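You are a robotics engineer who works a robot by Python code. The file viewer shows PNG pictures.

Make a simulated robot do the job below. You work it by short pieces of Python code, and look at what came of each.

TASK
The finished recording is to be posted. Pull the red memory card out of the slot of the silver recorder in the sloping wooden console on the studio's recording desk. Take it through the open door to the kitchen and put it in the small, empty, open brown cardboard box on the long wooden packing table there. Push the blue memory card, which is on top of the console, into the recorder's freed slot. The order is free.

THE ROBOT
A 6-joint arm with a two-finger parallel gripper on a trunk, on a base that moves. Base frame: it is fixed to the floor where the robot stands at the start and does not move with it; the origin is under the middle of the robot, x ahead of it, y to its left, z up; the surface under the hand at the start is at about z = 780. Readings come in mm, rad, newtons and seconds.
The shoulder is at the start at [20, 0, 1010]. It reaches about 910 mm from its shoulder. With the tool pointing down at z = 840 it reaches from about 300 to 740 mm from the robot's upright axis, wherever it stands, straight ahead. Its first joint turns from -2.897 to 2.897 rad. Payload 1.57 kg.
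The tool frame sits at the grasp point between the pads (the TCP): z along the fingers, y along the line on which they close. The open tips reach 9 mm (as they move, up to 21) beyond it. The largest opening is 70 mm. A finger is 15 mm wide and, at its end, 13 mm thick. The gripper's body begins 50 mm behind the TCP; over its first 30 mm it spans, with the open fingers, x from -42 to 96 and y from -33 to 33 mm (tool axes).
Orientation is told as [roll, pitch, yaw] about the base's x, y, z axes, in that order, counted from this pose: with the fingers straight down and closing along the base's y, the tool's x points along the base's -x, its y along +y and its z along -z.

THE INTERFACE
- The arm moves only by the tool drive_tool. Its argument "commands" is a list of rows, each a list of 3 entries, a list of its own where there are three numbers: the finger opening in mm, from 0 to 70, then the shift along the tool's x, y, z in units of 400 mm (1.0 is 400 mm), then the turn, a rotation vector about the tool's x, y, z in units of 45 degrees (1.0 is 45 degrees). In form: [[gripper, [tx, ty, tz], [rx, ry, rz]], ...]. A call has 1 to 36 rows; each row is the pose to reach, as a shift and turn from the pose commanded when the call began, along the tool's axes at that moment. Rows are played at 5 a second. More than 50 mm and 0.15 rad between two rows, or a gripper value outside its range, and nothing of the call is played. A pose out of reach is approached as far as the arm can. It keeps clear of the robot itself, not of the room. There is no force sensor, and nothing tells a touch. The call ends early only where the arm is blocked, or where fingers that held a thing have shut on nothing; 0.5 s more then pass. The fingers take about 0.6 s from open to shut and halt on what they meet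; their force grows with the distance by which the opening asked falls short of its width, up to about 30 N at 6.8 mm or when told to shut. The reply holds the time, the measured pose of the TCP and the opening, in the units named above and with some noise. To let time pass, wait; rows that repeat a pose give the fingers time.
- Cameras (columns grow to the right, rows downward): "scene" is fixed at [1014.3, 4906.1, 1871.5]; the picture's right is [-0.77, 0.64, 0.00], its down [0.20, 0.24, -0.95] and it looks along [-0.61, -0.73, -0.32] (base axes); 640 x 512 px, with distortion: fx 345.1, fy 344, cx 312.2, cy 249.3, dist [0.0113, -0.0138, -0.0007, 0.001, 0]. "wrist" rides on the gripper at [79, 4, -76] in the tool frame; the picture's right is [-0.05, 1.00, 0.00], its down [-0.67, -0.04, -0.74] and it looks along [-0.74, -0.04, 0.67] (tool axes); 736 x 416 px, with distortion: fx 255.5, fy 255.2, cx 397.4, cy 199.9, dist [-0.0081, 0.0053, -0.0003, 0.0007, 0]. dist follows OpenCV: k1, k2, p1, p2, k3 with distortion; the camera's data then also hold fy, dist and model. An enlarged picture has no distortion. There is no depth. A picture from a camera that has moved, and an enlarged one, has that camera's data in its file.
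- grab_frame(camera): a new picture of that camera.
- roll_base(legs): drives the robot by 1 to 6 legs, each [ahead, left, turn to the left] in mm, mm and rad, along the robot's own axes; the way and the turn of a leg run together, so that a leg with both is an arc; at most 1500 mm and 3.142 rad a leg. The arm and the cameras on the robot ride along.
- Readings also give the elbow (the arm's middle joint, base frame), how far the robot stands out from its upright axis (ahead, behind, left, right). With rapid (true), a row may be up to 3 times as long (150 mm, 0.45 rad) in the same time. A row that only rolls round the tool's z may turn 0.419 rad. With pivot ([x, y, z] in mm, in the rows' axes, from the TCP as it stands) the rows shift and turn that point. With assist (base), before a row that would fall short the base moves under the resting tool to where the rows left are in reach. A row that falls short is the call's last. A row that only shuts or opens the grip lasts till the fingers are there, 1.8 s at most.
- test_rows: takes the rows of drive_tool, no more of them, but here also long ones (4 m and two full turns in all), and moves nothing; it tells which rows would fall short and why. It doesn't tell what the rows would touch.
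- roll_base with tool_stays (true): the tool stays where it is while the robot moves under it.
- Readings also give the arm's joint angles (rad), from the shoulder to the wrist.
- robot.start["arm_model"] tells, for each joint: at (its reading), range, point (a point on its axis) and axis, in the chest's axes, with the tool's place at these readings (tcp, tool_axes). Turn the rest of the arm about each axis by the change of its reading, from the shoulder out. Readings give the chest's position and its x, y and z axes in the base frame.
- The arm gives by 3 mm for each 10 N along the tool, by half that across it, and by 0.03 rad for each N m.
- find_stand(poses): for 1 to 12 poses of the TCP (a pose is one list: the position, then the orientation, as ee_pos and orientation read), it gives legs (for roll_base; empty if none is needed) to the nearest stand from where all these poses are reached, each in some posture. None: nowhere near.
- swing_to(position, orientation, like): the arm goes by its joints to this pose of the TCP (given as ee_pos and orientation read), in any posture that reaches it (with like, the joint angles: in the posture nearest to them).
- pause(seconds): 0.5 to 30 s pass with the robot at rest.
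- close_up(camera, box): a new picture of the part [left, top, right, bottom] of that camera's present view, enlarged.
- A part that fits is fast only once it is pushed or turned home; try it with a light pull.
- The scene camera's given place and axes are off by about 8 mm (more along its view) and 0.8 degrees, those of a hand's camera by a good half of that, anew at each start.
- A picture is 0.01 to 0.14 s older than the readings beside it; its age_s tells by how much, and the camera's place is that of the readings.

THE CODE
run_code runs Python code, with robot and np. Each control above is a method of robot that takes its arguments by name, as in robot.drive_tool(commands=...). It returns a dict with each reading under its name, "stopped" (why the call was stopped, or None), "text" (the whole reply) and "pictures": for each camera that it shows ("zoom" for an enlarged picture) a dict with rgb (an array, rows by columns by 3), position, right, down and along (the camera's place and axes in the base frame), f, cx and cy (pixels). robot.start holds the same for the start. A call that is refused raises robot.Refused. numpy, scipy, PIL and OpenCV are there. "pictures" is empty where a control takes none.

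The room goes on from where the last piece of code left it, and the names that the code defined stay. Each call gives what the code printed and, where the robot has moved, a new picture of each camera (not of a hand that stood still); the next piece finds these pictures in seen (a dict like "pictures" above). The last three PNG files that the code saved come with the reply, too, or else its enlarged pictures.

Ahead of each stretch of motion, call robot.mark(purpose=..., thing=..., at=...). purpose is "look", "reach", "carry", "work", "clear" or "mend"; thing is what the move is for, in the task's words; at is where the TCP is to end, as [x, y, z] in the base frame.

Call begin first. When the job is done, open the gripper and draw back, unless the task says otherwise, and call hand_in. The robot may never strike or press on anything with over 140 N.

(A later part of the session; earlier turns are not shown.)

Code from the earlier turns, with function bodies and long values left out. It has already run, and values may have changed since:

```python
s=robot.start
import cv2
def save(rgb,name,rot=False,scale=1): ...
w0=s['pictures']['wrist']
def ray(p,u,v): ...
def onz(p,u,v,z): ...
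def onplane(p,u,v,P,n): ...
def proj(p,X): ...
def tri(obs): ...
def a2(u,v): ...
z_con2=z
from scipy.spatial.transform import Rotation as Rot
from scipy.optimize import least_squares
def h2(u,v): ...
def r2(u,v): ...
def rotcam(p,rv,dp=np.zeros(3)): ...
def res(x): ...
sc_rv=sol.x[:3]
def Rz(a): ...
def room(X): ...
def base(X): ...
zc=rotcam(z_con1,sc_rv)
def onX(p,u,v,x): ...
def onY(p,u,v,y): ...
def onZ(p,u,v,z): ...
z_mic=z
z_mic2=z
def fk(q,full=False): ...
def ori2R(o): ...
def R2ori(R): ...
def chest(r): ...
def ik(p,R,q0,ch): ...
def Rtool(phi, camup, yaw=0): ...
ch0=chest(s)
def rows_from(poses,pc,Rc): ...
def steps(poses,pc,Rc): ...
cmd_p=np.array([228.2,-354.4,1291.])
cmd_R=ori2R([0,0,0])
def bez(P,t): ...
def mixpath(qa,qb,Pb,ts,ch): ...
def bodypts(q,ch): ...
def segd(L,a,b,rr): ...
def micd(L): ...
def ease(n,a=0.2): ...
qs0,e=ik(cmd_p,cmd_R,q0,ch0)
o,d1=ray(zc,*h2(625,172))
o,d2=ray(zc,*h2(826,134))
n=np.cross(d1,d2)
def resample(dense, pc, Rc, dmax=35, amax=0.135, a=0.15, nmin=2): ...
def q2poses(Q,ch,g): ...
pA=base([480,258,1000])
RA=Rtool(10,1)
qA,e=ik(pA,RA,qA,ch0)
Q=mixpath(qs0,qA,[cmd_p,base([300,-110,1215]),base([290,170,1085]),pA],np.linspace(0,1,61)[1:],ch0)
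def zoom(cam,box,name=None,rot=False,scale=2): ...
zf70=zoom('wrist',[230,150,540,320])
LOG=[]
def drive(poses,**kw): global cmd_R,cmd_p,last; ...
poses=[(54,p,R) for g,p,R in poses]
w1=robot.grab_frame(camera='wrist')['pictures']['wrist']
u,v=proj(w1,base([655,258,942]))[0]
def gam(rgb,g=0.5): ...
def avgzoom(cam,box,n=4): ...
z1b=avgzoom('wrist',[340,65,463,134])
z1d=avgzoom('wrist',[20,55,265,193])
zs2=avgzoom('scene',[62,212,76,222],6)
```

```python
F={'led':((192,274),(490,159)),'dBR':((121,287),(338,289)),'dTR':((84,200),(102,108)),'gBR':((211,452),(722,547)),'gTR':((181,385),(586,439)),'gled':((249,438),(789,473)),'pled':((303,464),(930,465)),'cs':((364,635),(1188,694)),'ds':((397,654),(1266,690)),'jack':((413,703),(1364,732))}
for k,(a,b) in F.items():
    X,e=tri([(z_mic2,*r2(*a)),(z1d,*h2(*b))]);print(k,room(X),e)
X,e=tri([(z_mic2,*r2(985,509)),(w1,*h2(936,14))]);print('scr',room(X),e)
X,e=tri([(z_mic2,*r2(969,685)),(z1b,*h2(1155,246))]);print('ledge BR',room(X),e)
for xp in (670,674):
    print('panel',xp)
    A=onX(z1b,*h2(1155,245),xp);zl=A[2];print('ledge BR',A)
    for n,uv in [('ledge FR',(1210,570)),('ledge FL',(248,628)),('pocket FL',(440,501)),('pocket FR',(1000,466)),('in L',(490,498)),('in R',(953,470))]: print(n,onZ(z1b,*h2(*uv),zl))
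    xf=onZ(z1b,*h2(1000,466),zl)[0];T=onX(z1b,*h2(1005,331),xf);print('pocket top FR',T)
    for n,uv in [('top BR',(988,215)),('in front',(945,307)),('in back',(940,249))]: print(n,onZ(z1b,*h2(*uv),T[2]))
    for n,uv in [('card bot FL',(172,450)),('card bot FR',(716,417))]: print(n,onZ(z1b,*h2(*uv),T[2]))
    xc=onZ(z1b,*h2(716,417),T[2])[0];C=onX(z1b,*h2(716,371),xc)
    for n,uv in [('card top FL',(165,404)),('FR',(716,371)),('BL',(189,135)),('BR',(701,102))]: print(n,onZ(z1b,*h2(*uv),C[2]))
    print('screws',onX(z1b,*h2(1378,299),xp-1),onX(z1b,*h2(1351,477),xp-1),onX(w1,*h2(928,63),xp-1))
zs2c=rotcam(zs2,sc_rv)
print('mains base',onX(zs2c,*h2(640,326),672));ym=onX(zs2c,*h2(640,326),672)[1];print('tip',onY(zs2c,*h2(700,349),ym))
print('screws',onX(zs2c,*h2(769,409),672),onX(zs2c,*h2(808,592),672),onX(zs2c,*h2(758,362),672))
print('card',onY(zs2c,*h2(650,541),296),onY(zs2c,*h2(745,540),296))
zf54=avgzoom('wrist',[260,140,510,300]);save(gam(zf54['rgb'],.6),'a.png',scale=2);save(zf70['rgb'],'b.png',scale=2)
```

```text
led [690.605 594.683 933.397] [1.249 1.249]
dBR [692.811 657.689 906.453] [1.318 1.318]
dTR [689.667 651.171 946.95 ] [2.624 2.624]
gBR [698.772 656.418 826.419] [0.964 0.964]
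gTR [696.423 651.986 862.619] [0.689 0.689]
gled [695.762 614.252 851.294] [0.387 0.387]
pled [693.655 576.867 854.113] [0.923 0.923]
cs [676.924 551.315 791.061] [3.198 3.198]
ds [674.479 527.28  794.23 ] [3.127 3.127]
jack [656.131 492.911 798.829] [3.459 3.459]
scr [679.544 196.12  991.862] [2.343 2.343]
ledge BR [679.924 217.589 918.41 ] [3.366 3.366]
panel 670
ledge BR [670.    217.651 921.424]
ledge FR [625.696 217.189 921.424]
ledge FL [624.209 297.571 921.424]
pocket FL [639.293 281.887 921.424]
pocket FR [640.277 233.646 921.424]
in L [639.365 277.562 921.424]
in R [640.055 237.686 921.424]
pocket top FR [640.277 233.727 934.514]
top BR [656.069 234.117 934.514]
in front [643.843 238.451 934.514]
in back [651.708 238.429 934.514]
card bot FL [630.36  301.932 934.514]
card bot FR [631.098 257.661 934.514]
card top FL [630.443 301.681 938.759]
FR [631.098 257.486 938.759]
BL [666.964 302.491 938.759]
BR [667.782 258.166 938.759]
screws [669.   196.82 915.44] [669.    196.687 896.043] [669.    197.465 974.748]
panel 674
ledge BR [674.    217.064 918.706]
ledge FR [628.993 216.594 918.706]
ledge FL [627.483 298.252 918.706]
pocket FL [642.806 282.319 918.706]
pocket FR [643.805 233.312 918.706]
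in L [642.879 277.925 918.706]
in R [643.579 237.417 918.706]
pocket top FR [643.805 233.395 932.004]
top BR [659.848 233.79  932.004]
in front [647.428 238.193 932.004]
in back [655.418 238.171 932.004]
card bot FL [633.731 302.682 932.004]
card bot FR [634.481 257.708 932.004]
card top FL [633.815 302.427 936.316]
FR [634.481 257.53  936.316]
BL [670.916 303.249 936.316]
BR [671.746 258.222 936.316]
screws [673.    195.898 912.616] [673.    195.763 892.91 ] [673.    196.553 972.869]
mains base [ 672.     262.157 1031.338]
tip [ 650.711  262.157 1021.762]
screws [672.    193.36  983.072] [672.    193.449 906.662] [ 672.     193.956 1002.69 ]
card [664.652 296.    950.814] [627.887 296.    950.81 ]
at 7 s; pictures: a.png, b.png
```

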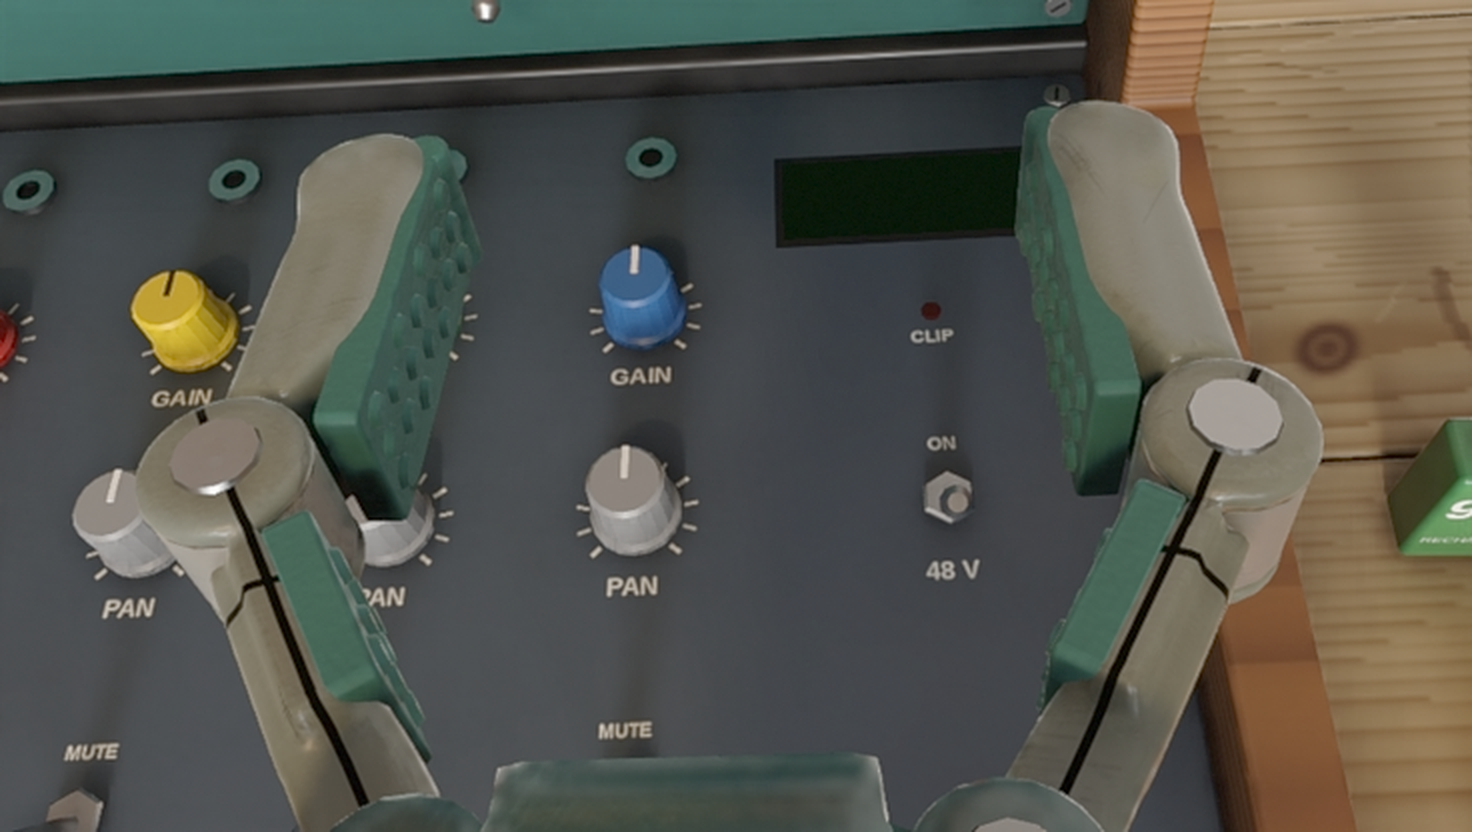

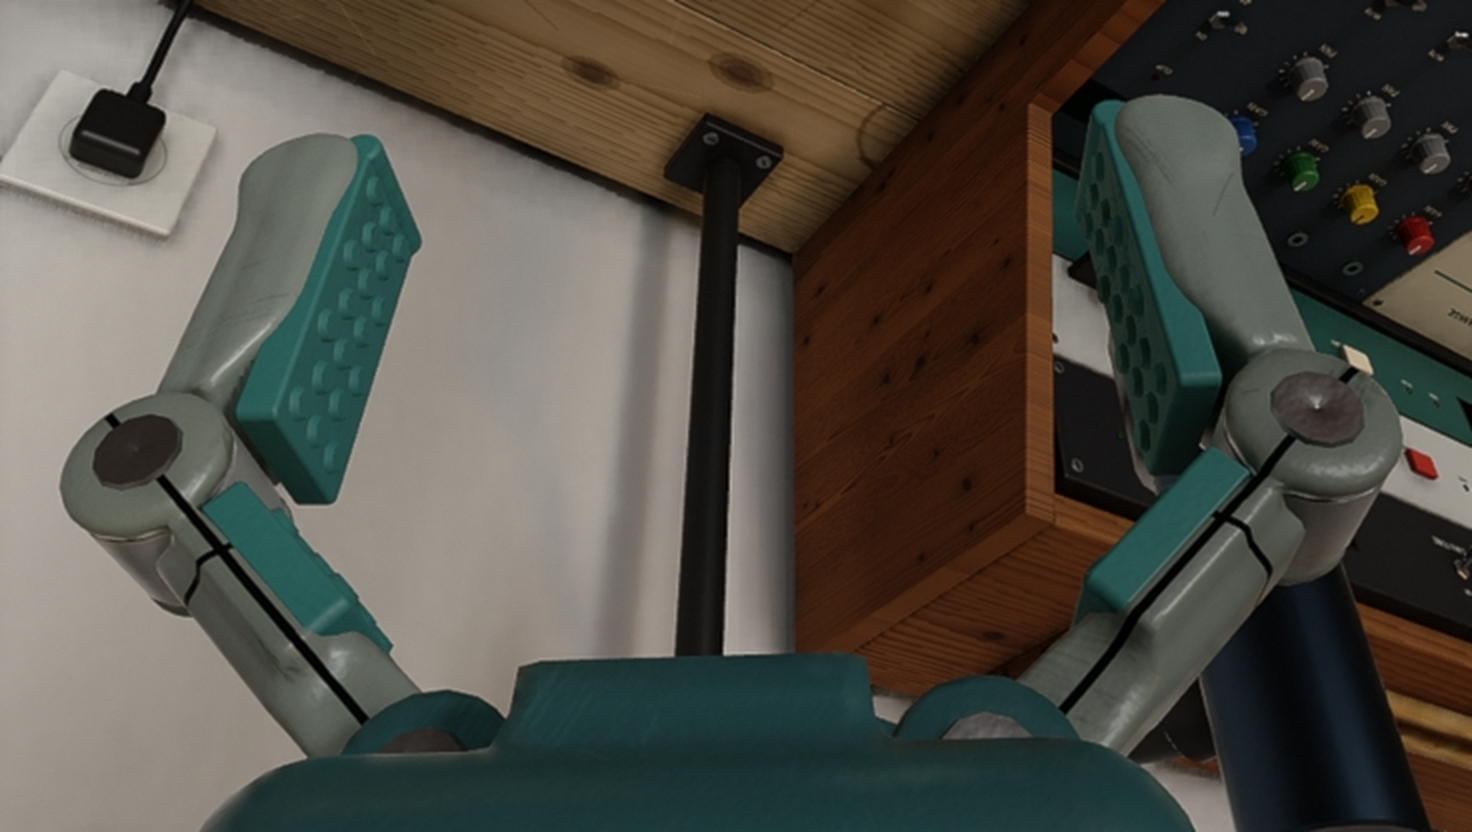

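```python
def mosaic(cam='wrist',k=3):
    W,H=(736,416) if cam=='wrist' else (640,512)
    b=robot.grab_frame(camera=cam)['pictures'][cam];f=b['f']*k;cx=(b['cx']+.5)*k-.5;cy=(b['cy']+.5)*k-.5
    acc=np.zeros((H*k,W*k,3));wt=np.zeros((H*k,W*k,1))
    for i in range(k):
        for j in range(k):
            z=zoom(cam,[max(i*W/k-3,0),max(j*H/k-2,0),min((i+1)*W/k+3,W),min((j+1)*H/k+2,H)]);sc_=f/z['f']
            M=np.array([[sc_,0,cx-sc_*z['cx']],[0,sc_,cy-sc_*z['cy']]])
            acc+=cv2.warpAffine(z['rgb'].astype(np.float32),M,(W*k,H*k));wt[...,0]+=cv2.warpAffine(np.ones((H,W),np.float32),M,(W*k,H*k))
    return dict(rgb=(acc/np.maximum(wt,1e-3)).clip(0,255).astype(np.uint8),position=b['position'],right=b['right'],down=b['down'],along=b['along'],f=f,cx=cx,cy=cy)
m1=mosaic()
def line(pts,g=None,n=20):
    # pts: list of (g,p,R) way points from the commanded pose
    out=[];p0,Ra=cmd_p,cmd_R
    for g,p,R in pts:
        rv=Rot.from_matrix(Ra.T@R).as_rotvec()
        for t in np.linspace(0,1,n+1)[1:]: out.append((g,p0+(p-p0)*t,Ra@Rot.from_rotvec(rv*t).as_matrix()))
        p0,Ra=p,R
    return out
poses=resample(line([(54,base([578,280,972]),Rtool(35,1))]),cmd_p,cmd_R,dmax=22,amax=0.09,a=0.3);print(len(poses))
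r=drive(poses)
m2=mosaic();w2=robot.grab_frame(camera='wrist')['pictures']['wrist']
u,v=proj(w2,base([650,255,925]))[0];print(u,v)
z2=avgzoom('wrist',[u-100,v-56,u+100,v+57]);save(gam(z2['rgb']),'a.png',scale=2)
save(gam(m1['rgb'],.7),'b.png',scale=2/3);save(gam(m2['rgb'],.7),'c.png',scale=2/3)
```

```text
8
time: 8.5
ee_pos: [632.2, -113.0, 973.1]
orientation: [-0.004, 0.962, 2.505]
finger_gap: 53.4
joint angles: [0.045, 0.492, 0.0, 1.868, -1.752, 0.476, -1.0]
elbow: [224.5, -9.1, 1312.6]
joints allow a turn about the tool's z of: [4.014, -1.92]
robot x, y, heading: [-1.5, 0.6, -0.007]
stands out: [669.0, 365.0, 319.0, 319.0]
chest position: [1.1, 0.4, 1009.6]
chest axes: [[1.0, 0.0, -0.0014], [0.0, 1.0, -0.0005], [0.0014, 0.0005, 1.0]]
stopped None room cmd [578. 280. 972.] meas [577.88  280.179 973.1  ] rot err [-0.003  0.002  0.005]
434.6862485541327 92.09830942441803
at 9 s; pictures: scene, wrist, a.png, b.png, c.png
```

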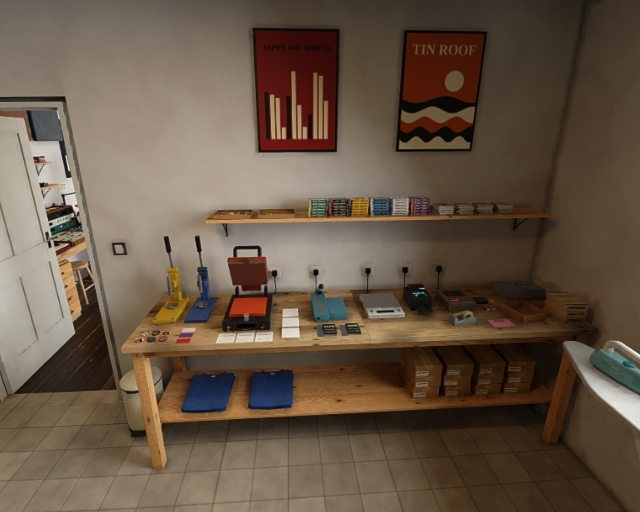

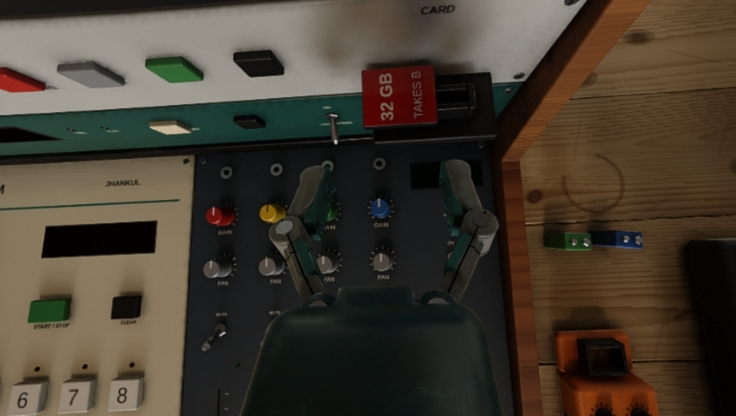

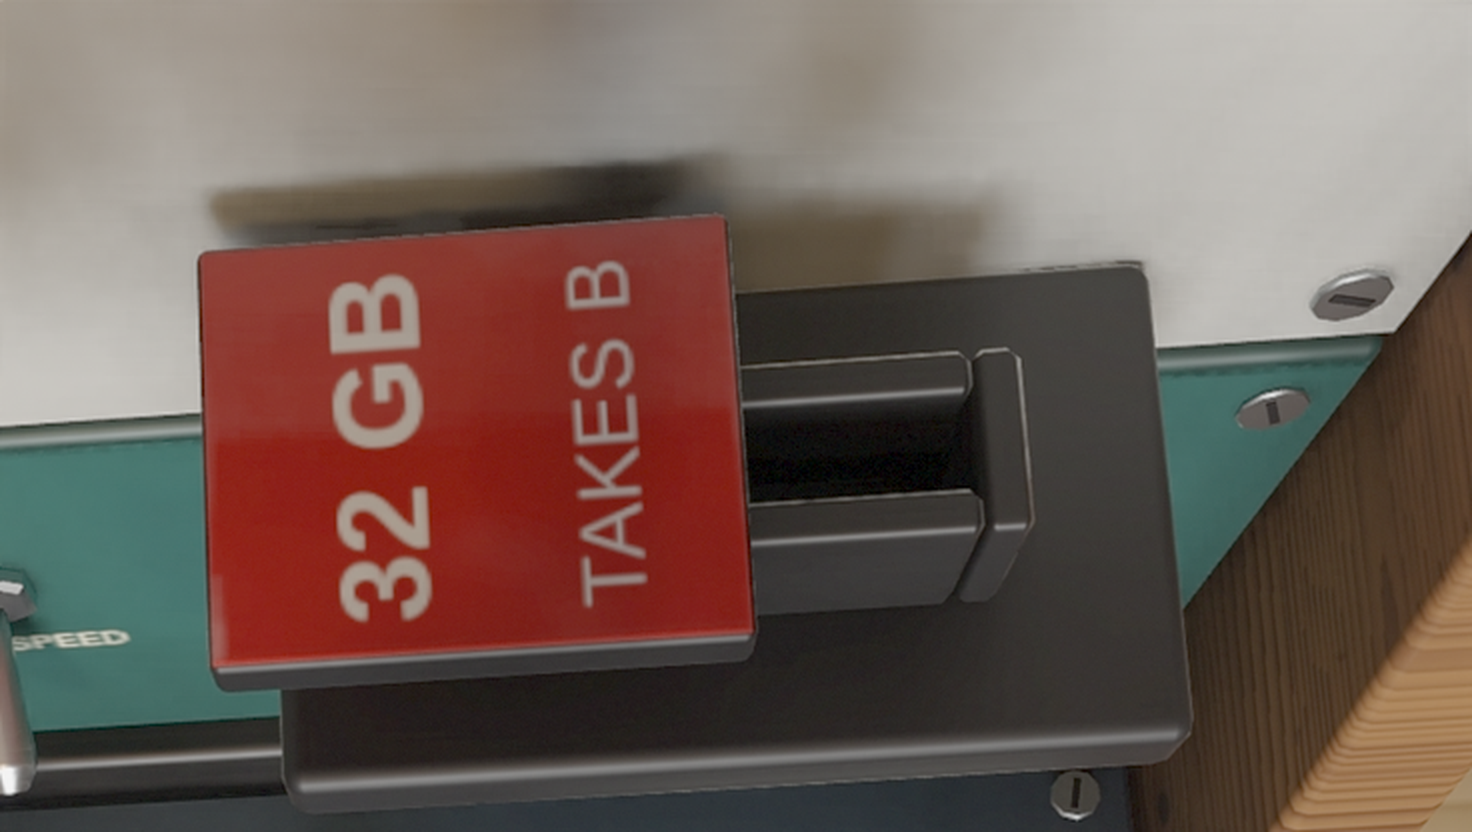

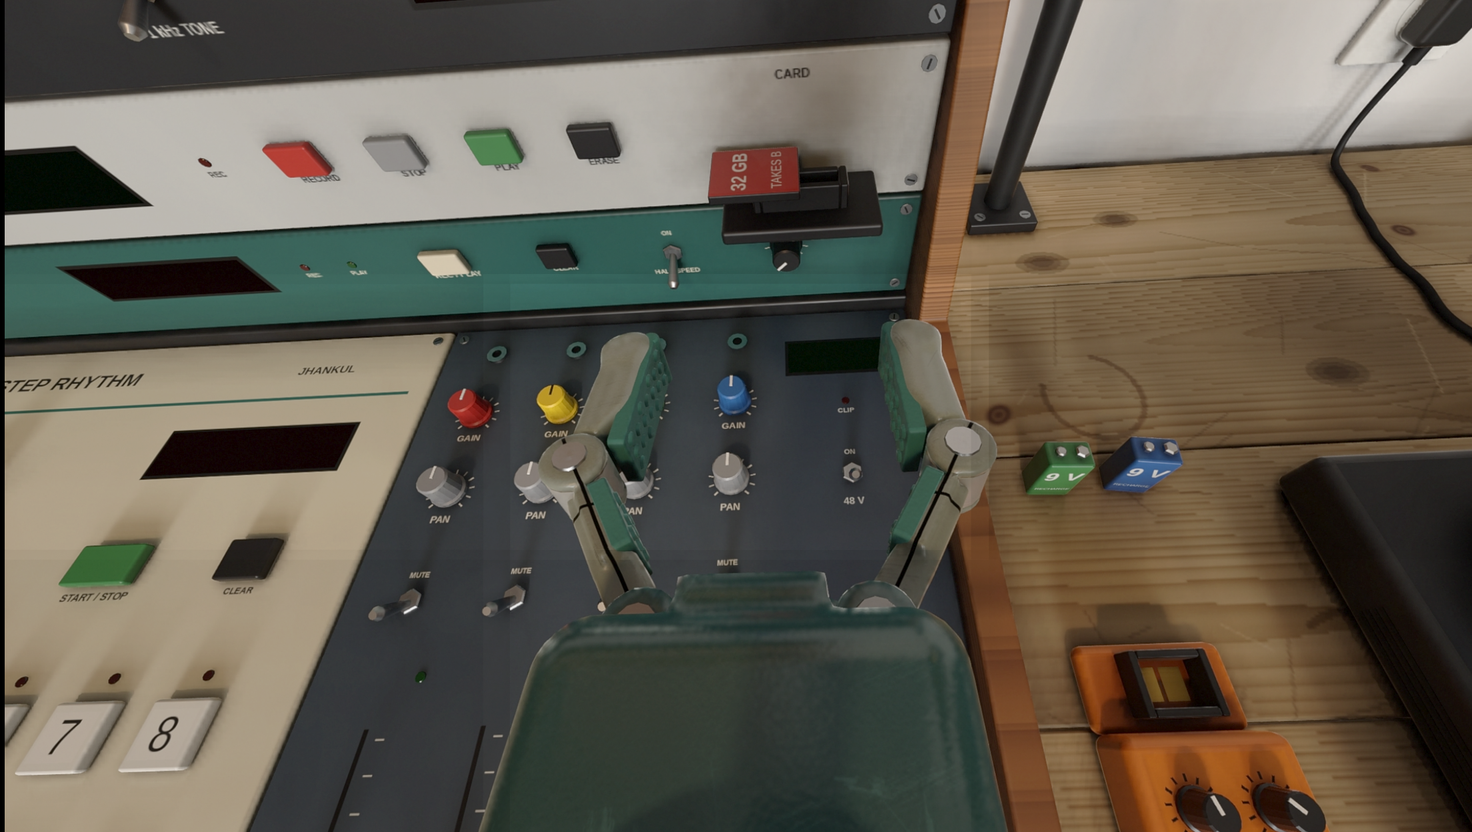

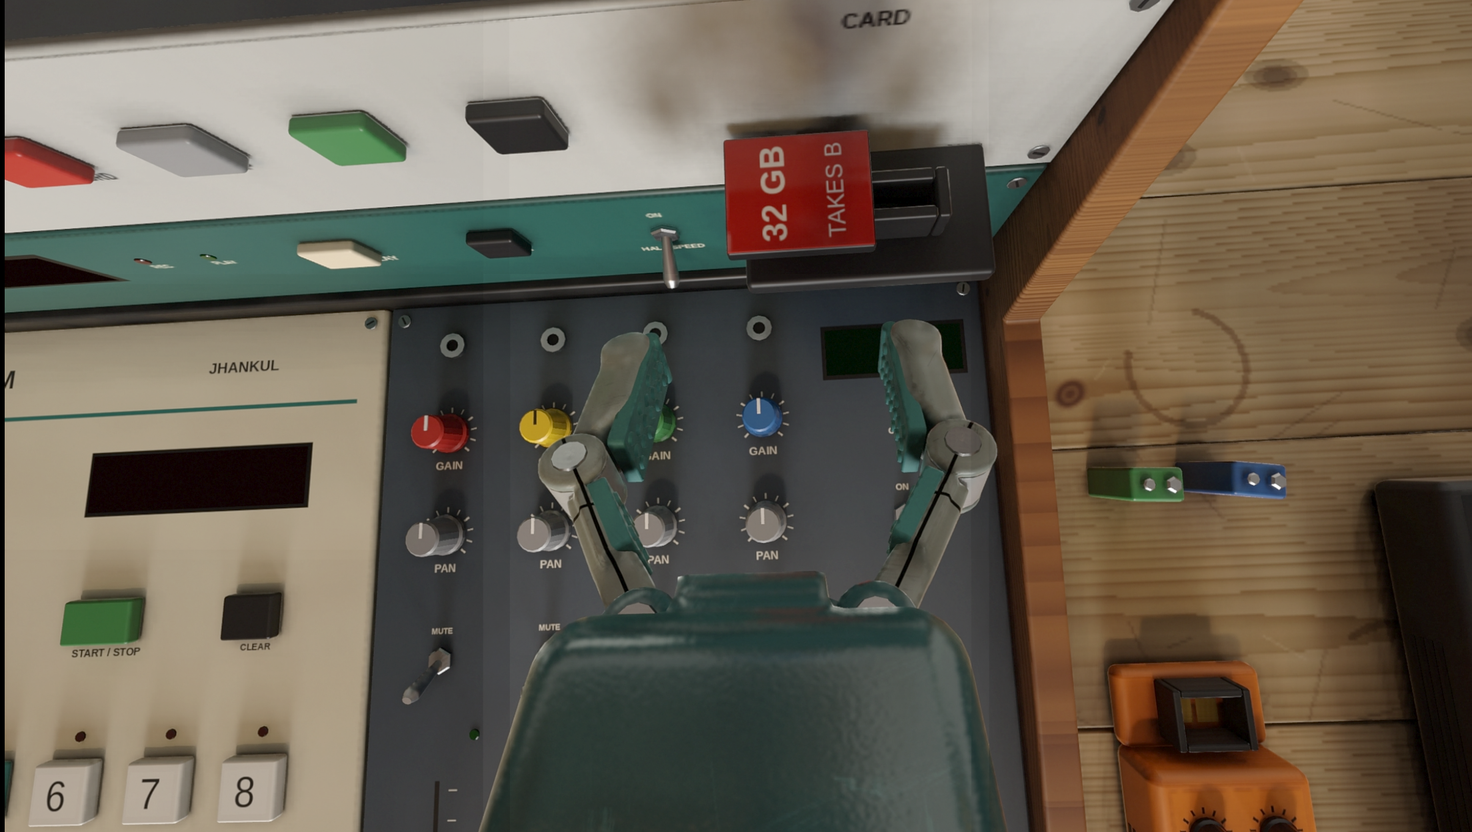

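```python
def m23(u,v): return ((u+.5)*1.5-.5,(v+.5)*1.5-.5)
def camR(p):
    M=np.stack([p['right'],p['down'],p['along']],1);U,S,Vt=np.linalg.svd(M);return U@Vt
# nominal camera in tool frame, from the readings
def camintool(w,p,R): return R.T@(w['position']-p),R.T@camR(w)
for w,r_ in [(w0,s),(w1,LOG[0][2]),(w2,LOG[1][2])]:
    t,Rr=camintool(w,np.array(r_['ee_pos']),ori2R(r_['orientation']));print(t,Rot.from_matrix(Rr).as_rotvec())
    ch=chest(r_);p,R=fk(r_['joint angles']);t,Rr=camintool(w,ch[1]@p+ch[0],ch[1]@R);print('  fk',t,Rot.from_matrix(Rr).as_rotvec())
for w,l in [(w1,LOG[0]),(w2,LOG[1])]:
    t,Rr=camintool(w,l[0],l[1]);print('cmd',t,Rot.from_matrix(Rr).as_rotvec())
OBS=[]
def add(n,view,p,uv): OBS.append((n,view,p,uv))
for n,a,b in [('sBR',(911,179),(1038,152)),('gTRs',(906,209),(1017,184)),('ms',(894,317),(962,288)),('cs',(438,341),(371,323)),('ds',(464,340),(404,321)),('jack',(497,353),(452,345)),('jack2',(576,349),(553,339)),('jack4',(737,341),(759,327)),
 ('cTL',(173,431),(92,453)),('cTR',(360,422),(313,442)),('cBR',(338,470),(308,506)),('cBL',(140,479),(84,517)),('gled',(304,267),(142,261)),('pled',(351,264),(207,257)),('mled',(420,677),(474,734)),('l8',(208,675),(263,731)),('l7',(114,678),(171,734)),('l6',(21,682),(80,736)),('knot',(998,414),(1070,393)),('gBR',(281,292),(129,281))]:
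    add(n,1,m1,m23(*a));add(n,2,m2,m23(*b))
for n,a,b in [('sBR',(1378,299),(1352,295)),('gTRs',(1351,477),(1272,409)),('kBL',(189,135),(197,253)),('kBR',(701,102),(728,213)),('kFR',(716,371),(757,632)),('kFL',(165,404),(210,669)),('pFR',(1005,331),(1034,526)),('pBR',(988,215),(1019,348)),('lBR',(1155,245),(1146,264)),('lFR',(1210,570),(1194,725)),('lFL',(248,628),(284,778)),('kbot',(716,417),(752,660))]:
    add(n,1,z1b,h2(*a));add(n,2,z2,h2(*b))
for k,(a,b) in F.items(): add(k,0,z_mic2,r2(*a));add(k,1,z1d,h2(*b))
add('jack2',0,z_mic2,r2(520,758));add('lBR',0,z_mic2,r2(969,685));add('scr2',0,z_mic2,r2(985,509));add('scr2',1,m1,m23(937,13))
for n,a in [('cTL',(297,593)),('cTR',(411,658)),('cBR',(362,688)),('cBL',(248,620)),('l8',(169,792)),('l7',(123,759)),('l6',(80,728))]: add(n,0,z_con2,r2(*a))
def corr(p,he,dv=np.zeros(6)):
    Rc=camR(p);q=dict(p);Rn=Rot.from_rotvec(dv[:3]).as_matrix()@Rc@Rot.from_rotvec(he[:3]).as_matrix()
    q['right'],q['down'],q['along']=Rn.T;q['position']=p['position']+Rc@he[3:]+dv[3:];return q
def BA(OBS,sr=0.002,st=0.5,extra=None):
    names=list(dict.fromkeys(o[0] for o in OBS));views=list(dict.fromkeys(o[1] for o in OBS));nv=len(views)
    X0=np.array([tri([(o[2],*o[3]) for o in OBS if o[0]==n])[0] for n in names])
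    ni=np.array([names.index(o[0]) for o in OBS]);vi=np.array([views.index(o[1]) for o in OBS])
    cams=[[o[2] for o in OBS if o[1]==v][0] for v in views];Rs=np.array([camR(c) for c in cams]);Ps=np.array([c['position'] for c in cams])
    nrm=np.array([[(o[3][0]-o[2]['cx'])/o[2]['f'],(o[3][1]-o[2]['cy'])/o[2]['f']] for o in OBS]);ff=np.array([o[2]['f'] for o in OBS])
    def f(x):
        he=x[:6];dv=x[6:6+6*nv].reshape(nv,6);X=x[6+6*nv:].reshape(-1,3)
        Rn=Rot.from_rotvec(dv[:,:3]).as_matrix()@Rs@Rot.from_rotvec(he[:3]).as_matrix();Pn=Ps+Rs@he[3:]+dv[:,3:]
        c=np.einsum('nij,ni->nj',Rn[vi],X[ni]-Pn[vi]);e=(c[:,:2]/c[:,2:]-nrm)*ff[:,None]
        return np.r_[e.ravel(),he[:3]/0.007,he[3:]/4,(dv[:,:3]/sr).ravel(),(dv[:,3:]/st).ravel(),extra(he,dict(zip(names,X))) if extra else []]
    x0=np.r_[np.zeros(6+6*nv),X0.ravel()];so=least_squares(f,x0,x_scale='jac',loss='soft_l1',f_scale=2)
    C=np.linalg.pinv(so.jac.T@so.jac)
    print('he',so.x[:3]*1000,so.x[3:6],'sd',np.sqrt(np.diag(C))[:6]*[1e3,1e3,1e3,1,1,1],'rms',np.sqrt((so.fun[:2*len(OBS)]**2).mean()),'cost',so.cost)
    dv=so.x[6:6+6*nv].reshape(nv,6);print(dv*[1e3,1e3,1e3,1,1,1])
    return so.x[:6],dict(zip(views,dv)),dict(zip(names,so.x[6+6*nv:].reshape(-1,3)))
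he,dv,XP=BA(OBS,0.0002,0.05)
for k,X in XP.items(): print(k,room(X))
he_,dv_,XP_=BA(OBS)
```

```text
[ 78.504   4.321 -77.6  ] [-0.644 -0.676  1.518]
  fk [ 77.569   2.816 -76.109] [-0.644 -0.677  1.519]
[ 80.358   3.205 -75.781] [-0.643 -0.679  1.519]
  fk [ 77.729   3.811 -74.614] [-0.643 -0.679  1.52 ]
[ 79.607   5.363 -75.729] [-0.641 -0.68   1.516]
  fk [ 78.861   4.009 -73.809] [-0.642 -0.677  1.517]
cmd [ 80.511   3.315 -77.239] [-0.645 -0.674  1.517]
cmd [ 80.256   5.349 -76.639] [-0.64  -0.679  1.522]
he [7.139 8.506 5.716] [  0.394   1.165 -12.689] sd [1.355 0.886 1.652 0.842 0.716 1.095] rms 0.45187926278987994 cost 31.569669737106363
[[-0.173  0.224 -0.402 -0.055 -0.09  -0.006]
 [ 0.244 -0.212  0.106  0.054  0.091  0.011]
 [-0.071  0.042 -0.019  0.001 -0.    -0.004]]
sBR [663.19  192.26  926.571]
gTRs [662.768 192.254 907.46 ]
ms [649.376 191.877 828.644]
cs [646.219 515.785 829.304]
ds [646.482 497.29  828.921]
jack [631.038 467.766 831.054]
jack2 [631.72  412.213 830.941]
jack4 [632.923 300.932 830.373]
cTL [580.932 670.264 827.73 ]
cTR [581.876 545.193 827.521]
cBR [547.833 543.949 828.184]
cBL [546.525 667.66  829.053]
gled [659.847 567.394 889.595]
pled [659.849 536.786 890.021]
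mled [433.49  448.709 828.539]
l8 [437.032 557.62  828.539]
l7 [436.817 605.35  829.052]
l6 [436.429 654.722 828.231]
knot [596.577 117.109 778.829]
gBR [659.413 599.722 870.557]
kBL [656.429 297.477 952.924]
kBR [657.052 254.    952.973]
kFR [621.61  253.679 952.275]
kFL [620.922 297.198 952.406]
pFR [631.532 229.982 947.513]
pBR [646.998 230.153 947.769]
lBR [663.752 213.323 932.755]
lFR [619.569 213.058 932.46 ]
lFL [619.362 294.051 931.623]
kbot [620.851 253.771 948.676]
led [661.849 560.23  959.161]
dBR [659.681 610.589 937.751]
dTR [661.593 613.568 971.614]
gTR [659.452 599.459 901.383]
scr2 [ 665.059  192.116 1004.165]
he [4.775 5.791 4.639] [ 2.049 -0.773 -8.764] sd [1.979 1.977 3.989 1.288 1.211 2.641] rms 0.3445360583862051 cost 15.515277763747452
[[ 0.977  1.216 -0.317 -0.195 -0.304 -0.363]
 [-0.742 -0.632 -0.13   0.251  0.262  0.44 ]
 [ 0.055  0.928  0.11  -0.053  0.038 -0.061]]
at 9 s; pictures: none, as the robot has not moved
```

```python
TC=np.array([79.4,4.2,-76.3]);RC=Rot.from_rotvec([-0.643,-0.678,1.518]).as_matrix()
def toolcam(p,he):
    q=dict(p);q['position']=TC+RC@he[3:];q['right'],q['down'],q['along']=(RC@Rot.from_rotvec(he[:3]).as_matrix()).T;return q
def sym(p,a,b):
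    o,d1=ray(p,*h2(*a));_,d2=ray(p,*h2(*b))
    so=least_squares(lambda X:np.r_[proj(p,X*[1,-1,1])[0]-h2(*a),proj(p,X)[0]-h2(*b)],[0,30,0]);return so.x,np.abs(so.fun).max()
FP={70:(zf70,69.6,{'tt':((380,140),(1093,105)),'tb':((422,243),(1076,205)),'rt':((275,419),(1180,385)),'rb':((335,504),(1152,475)),'pin':((137,452),(1317,408))}),
54:(zf54,53.4,{'tt':((446,142),(1027,113)),'tb':((480,255),(1015,228)),'rt':((355,418),(1098,393)),'rb':((405,518),(1080,494)),'pin':((215,452),(1235,412))})}
for nm,h in [('nominal',np.zeros(6)),('tight',he),('loose',he_)]:
    print(nm)
    for k,(z,g,D) in FP.items():
        p=toolcam(z,h)
        for n,(a,b) in D.items():
            if n=='pin': continue
            so=least_squares(lambda X:np.r_[proj(p,X-[0,g/2,0])[0]-h2(*a),proj(p,X+[0,g/2,0])[0]-h2(*b)],[0,0,0]);print(k,n,so.x,so.fun.round(1))
zl=avgzoom('wrist',[265,155,385,245]);save(gam(zl['rgb'],.6),'a.png',scale=2)
zr=avgzoom('wrist',[395,150,515,240]);save(gam(zr['rgb'],.6),'b.png',scale=2)
```

```text
nominal
70 tt [ 0.466 -6.204 11.336] [-0.1 -1.8  0.1  1.7]
70 tb [-13.896  -6.127  11.234] [-0.1 -3.6  0.1  3.6]
70 rt [  2.994  -5.629 -23.212] [-0.1 -1.7  0.   1.6]
70 rb [-10.307  -5.493 -22.992] [-0.  -1.7  0.   1.6]
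54 tt [ 0.88  -6.164 17.089] [-0.1 -1.3  0.1  1.3]
54 tb [-13.505  -6.325  16.699] [-0.1 -1.8  0.1  1.7]
54 rt [  4.77   -5.433 -18.097] [-0.  -0.2  0.   0.2]
54 rb [ -8.124  -5.368 -18.109] [-0. -1.  0.  1.]
tight
70 tt [ 9.602 -4.165  2.68 ] [-0.  -0.8  0.   0.8]
70 tb [-4.756 -4.058  2.657] [-0.1 -2.7  0.1  2.6]
70 rt [ 11.893  -3.929 -31.909] [-0.  -0.1  0.   0.1]
70 rb [ -1.405  -3.766 -31.609] [-0.  -0.1  0.   0.1]
54 tt [10.057 -4.106  8.433] [-0.  -0.7  0.   0.6]
54 tb [-4.333 -4.237  8.131] [-0. -1.  0.  1.]
54 rt [ 13.707  -3.733 -26.799] [ 0.  1. -0. -1.]
54 rb [  0.814  -3.64  -26.736] [ 0.   0.2 -0.  -0.2]
loose
70 tt [ 7.723 -2.969  6.524] [-0. -1.  0.  1.]
70 tb [-6.636 -2.879  6.473] [-0.1 -2.9  0.1  2.8]
70 rt [ 10.093  -2.643 -28.053] [-0.  -0.4  0.   0.4]
70 rb [ -3.205  -2.495 -27.781] [-0.  -0.4  0.   0.4]
54 tt [ 8.163 -2.913 12.278] [-0.  -0.8  0.   0.8]
54 tb [-6.224 -3.061 11.945] [-0.  -1.2  0.   1.2]
54 rt [ 11.894  -2.443 -22.941] [ 0.   0.7 -0.  -0.7]
54 rb [ -0.999  -2.366 -22.904] [-0.  -0.1  0.   0.1]
at 9 s; pictures: a.png, b.png
```

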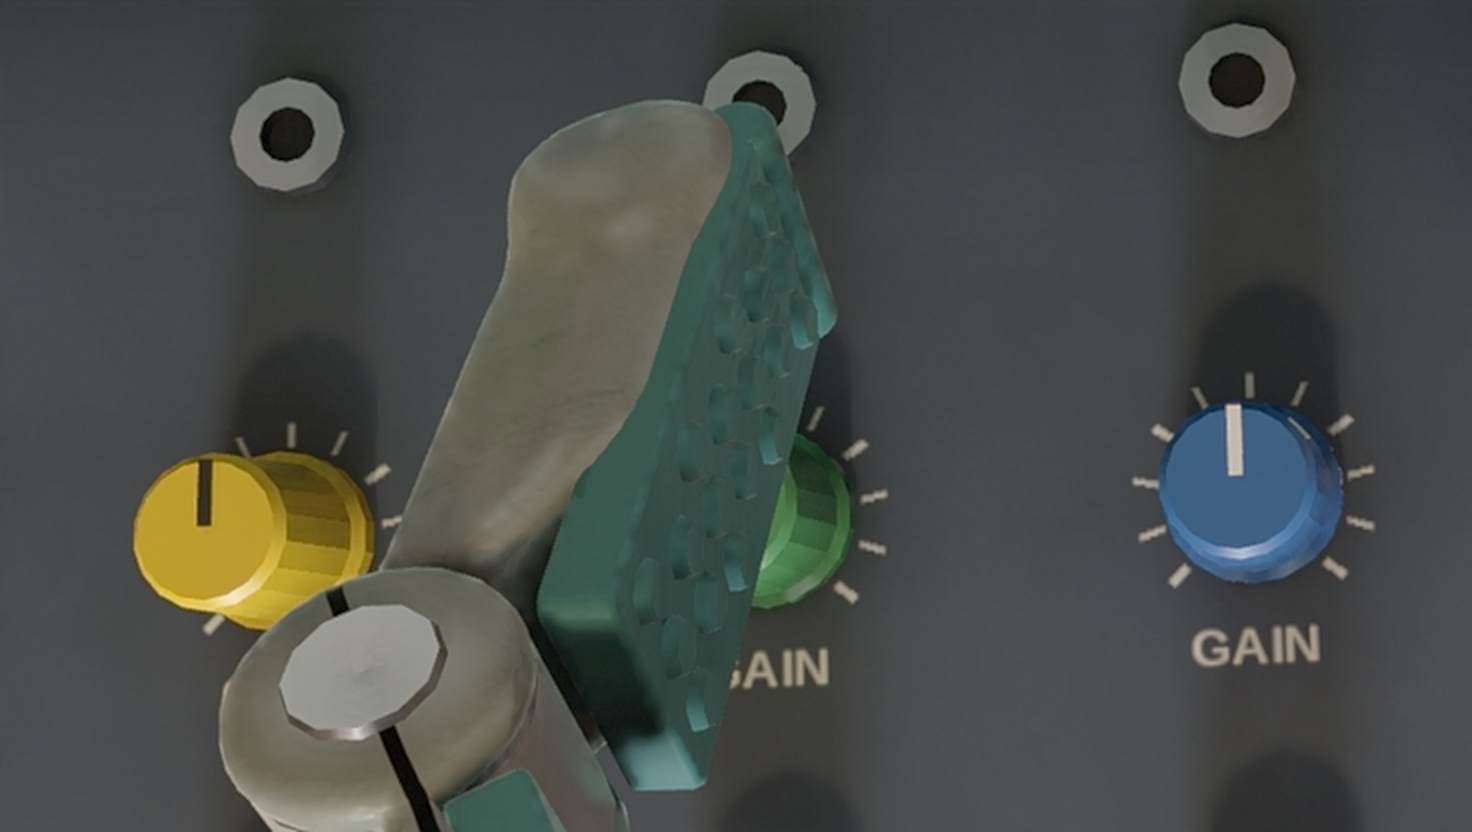

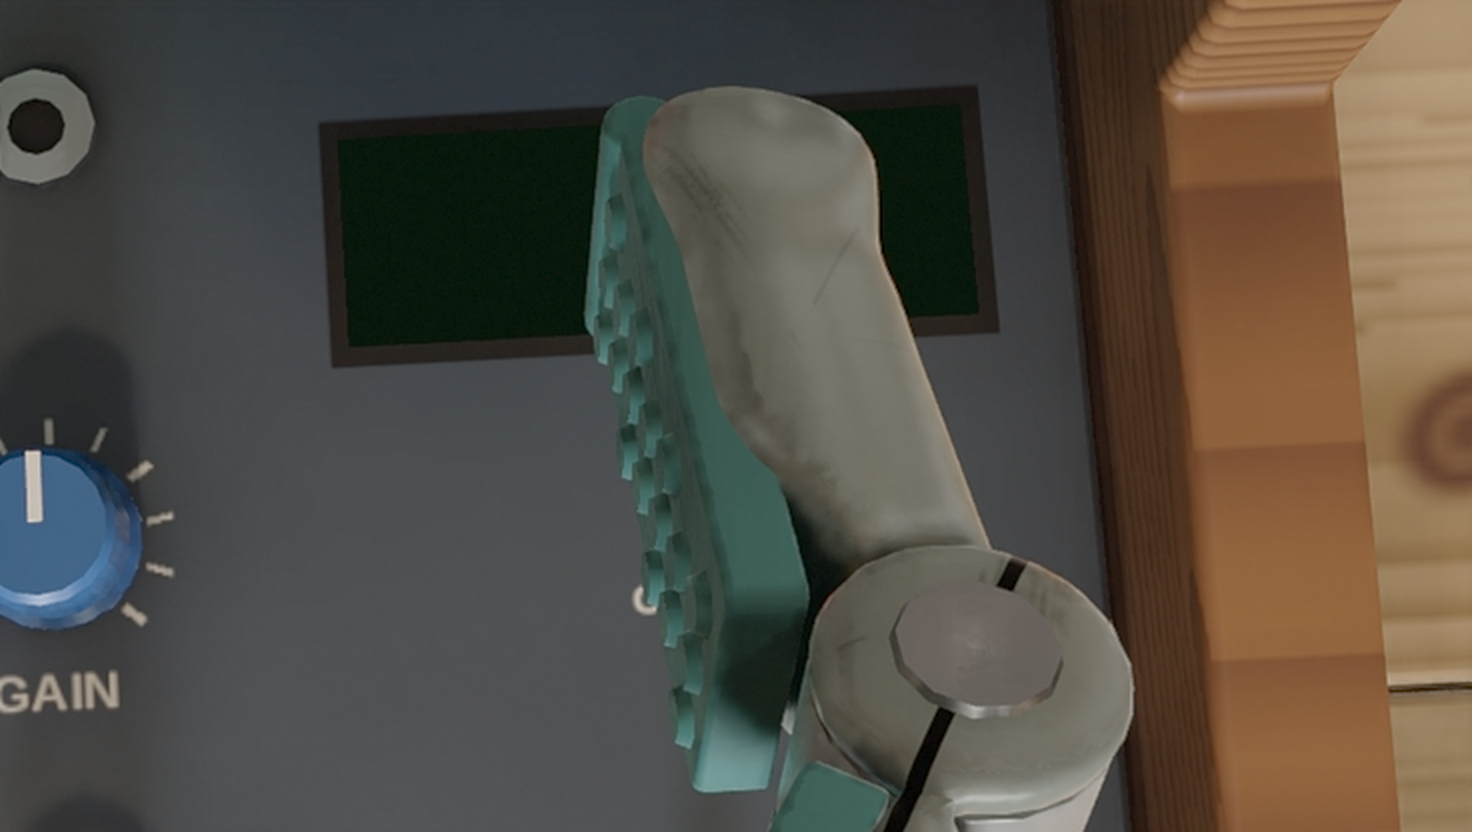

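```python
def fingerpts(he):
    out={}
    for k,(z,g,D) in FP.items():
        p=toolcam(z,he)
        for n,(a,b) in D.items():
            if n=='pin': continue
            gg=g+(1.8 if n[0]=='r' else 0.2);A=np.zeros((3,3));B=np.zeros(3)
            for uv,sg in ((a,1),(b,-1)):
                o,d=ray(p,*h2(*uv));o=o+[0,sg*gg/2,0];M=np.eye(3)-np.outer(d,d);A+=M;B+=M@o
            out[k,n]=np.linalg.solve(A,B)
    return out
def extra(he,X):
    o=fingerpts(he);m=np.mean(list(o.values()),0)
    return [m[0]/0.7,m[1]/0.6,((o[70,'tt'][2]+o[70,'tb'][2])/2-8.7)/0.8]
he,dv,XP=BA(OBS,0.002,0.6,extra)
for k,X in XP.items(): print(k,room(X))
for k,X in fingerpts(he).items(): print(k,X)
def toolpose(w,dv=np.zeros(6)):
    q=corr(w,np.zeros(6),dv);R=camR(q)@RC.T;return q['position']-R@TC,R
p,R=toolpose(w2,dv[2]);print(room(p),Rot.from_matrix(cmd_R.T@R).as_rotvec())
def yawof(a,b): d=room(XP[a]-XP[b]);return np.degrees(np.arctan2(-d[0],d[1])),np.degrees(np.arctan2(d[2],d[1])),np.linalg.norm(d)
print(yawof('cs','ms'),yawof('kFL','kFR'),yawof('kBL','kBR'),yawof('lFL','lFR'),yawof('jack','jack4'))
```

```text
he [4.913 4.149 3.776] [ 4.608 -1.37  -6.597] sd [1.854 1.801 3.553 0.68  0.705 0.723] rms 0.35069221175031273 cost 17.211564929747475
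[[ 0.966  1.482 -0.116  0.054 -0.36  -0.534]
 [-1.23  -0.34  -0.03   0.04   0.615  0.838]
 [-0.587  1.008 -1.166 -0.094 -0.206 -0.202]]
sBR [664.451 190.589 923.641]
gTRs [664.046 190.617 904.768]
ms [650.872 190.358 826.845]
cs [647.36  510.816 827.328]
ds [647.612 492.417 827.002]
jack [632.276 462.955 829.311]
jack2 [632.918 407.846 829.412]
jack4 [634.466 297.893 828.599]
cTL [582.346 664.074 826.053]
cTR [583.543 539.715 825.821]
cBR [549.839 538.346 826.572]
cBL [548.236 661.332 827.457]
gled [660.721 561.642 887.279]
pled [660.721 531.201 887.729]
mled [437.014 443.559 827.06 ]
l8 [440.068 551.781 826.961]
l7 [439.668 599.268 827.462]
l6 [439.091 648.416 826.66 ]
knot [598.928 116.623 777.651]
gBR [660.346 594.04  868.29 ]
kBL [657.648 294.126 949.798]
kBR [658.317 251.284 949.79 ]
kFR [623.347 250.858 949.268]
kFL [622.586 293.711 949.469]
pFR [633.17  227.578 944.492]
pBR [648.413 227.791 944.686]
lBR [664.56  211.448 930.168]
lFR [621.404 210.922 929.674]
lFL [621.061 290.674 928.933]
kbot [622.596 250.956 945.723]
led [661.265 552.229 957.061]
dBR [659.89  603.273 935.428]
dTR [661.234 605.187 969.217]
gTR [660.205 593.254 898.976]
scr2 [ 664.352  190.817 1001.01 ]
(70, 'tt') [ 6.188 -0.731  8.649]
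(70, 'tb') [-8.191 -0.643  8.574]
(70, 'rt') [  6.802  -0.553 -24.785]
(70, 'rb') [ -6.842  -0.406 -24.501]
(54, 'tt') [ 6.564 -0.684 14.501]
(54, 'tb') [-7.873 -0.838 14.168]
(54, 'rt') [  8.072  -0.425 -19.081]
(54, 'rb') [ -5.26   -0.35  -19.038]
[578.183 279.654 973.791] [-0.     0.003  0.004]
(np.float64(0.6278407736346939), np.float64(0.08645823676749632), np.float64(320.4781416749914)) (np.float64(1.0183221062400811), np.float64(0.2683009686641606), np.float64(42.86032587991328)) (np.float64(0.8946351958763145), np.float64(0.01038312290162718), np.float64(42.84669708968036)) (np.float64(0.24613804125333194), np.float64(-0.5325470315213771), np.float64(79.75612528171257)) (np.float64(0.7601450715808517), np.float64(0.24717692015142745), np.float64(165.07859395782415))
at 9 s; pictures: none, as the robot has not moved
```

```python
YAW=np.radians(0.75)
pe,Re=toolpose(w2,dv[2]);off=pe-cmd_p;Roff=cmd_R.T@Re
RG_=Rtool(35,1,YAW)@Roff.T
pG=base([618.3,271.6,956.7])-off
def curve(P,R1,g,n=30,rfrac=1.0):
    rv=Rot.from_matrix(cmd_R.T@R1).as_rotvec()
    return [(g,bez([cmd_p]+list(P),t),cmd_R@Rot.from_rotvec(rv*min(t/rfrac,1)).as_matrix()) for t in np.linspace(0,1,n+1)[1:]]
poses=resample(curve([pG+base([-28,0,12]),pG+base([-14,0,6]),pG],RG_,54,rfrac=.5),cmd_p,cmd_R,dmax=11,a=0.4);print([room(p[1]) for p in poses])
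r=drive(poses)
m3=mosaic();w3=robot.grab_frame(camera='wrist')['pictures']['wrist']
z3=avgzoom('wrist',[290,80,560,232]);save(gam(z3['rgb']),'a.png',scale=2)
save(gam(m3['rgb'],.7),'c.png',scale=2/3)
for k in ['kBL','kBR','kFR','kFL','pFR','pBR','lBR','lFR']: print(k,(proj(corr(z3,he),XP[k])[0]+.25)*2)
```

```text
[array([581.054, 278.164, 970.714]), array([588.041, 275.129, 967.758]), array([597.511, 272.931, 963.727]), array([607.163, 272.091, 959.601]), array([614.658, 271.951, 956.391]), array([618.117, 271.946, 954.909])]
time: 10.8
ee_pos: [659.6, -142.1, 955.2]
orientation: [0.01, 0.96, 2.534]
finger_gap: 54.1
joint angles: [0.101, 0.583, 0.0, 1.768, -1.801, 0.431, -1.007]
elbow: [251.6, -22.2, 1289.5]
joints allow a turn about the tool's z of: [4.014, -1.92]
robot x, y, heading: [-1.5, 0.6, -0.007]
stands out: [695.0, 365.0, 319.0, 319.0]
chest position: [1.0, 0.4, 1009.6]
chest axes: [[1.0, 0.0, -0.0014], [0.0, 1.0, -0.0005], [0.0014, 0.0005, 1.0]]
stopped None room cmd [618.117 271.946 954.909] meas [617.152 272.742 955.2  ] rot err [-0.004  0.003 -0.001]
kBL [288.733 198.108]
kBR [751.672 173.619]
kFR [770.868 548.528]
kFL [292.516 570.532]
pFR [1013.551  447.573]
pBR [1001.802  289.383]
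lBR [1112.948  190.495]
lFR [1146.531  594.64 ]
at 11 s; pictures: scene, wrist, a.png, c.png
```

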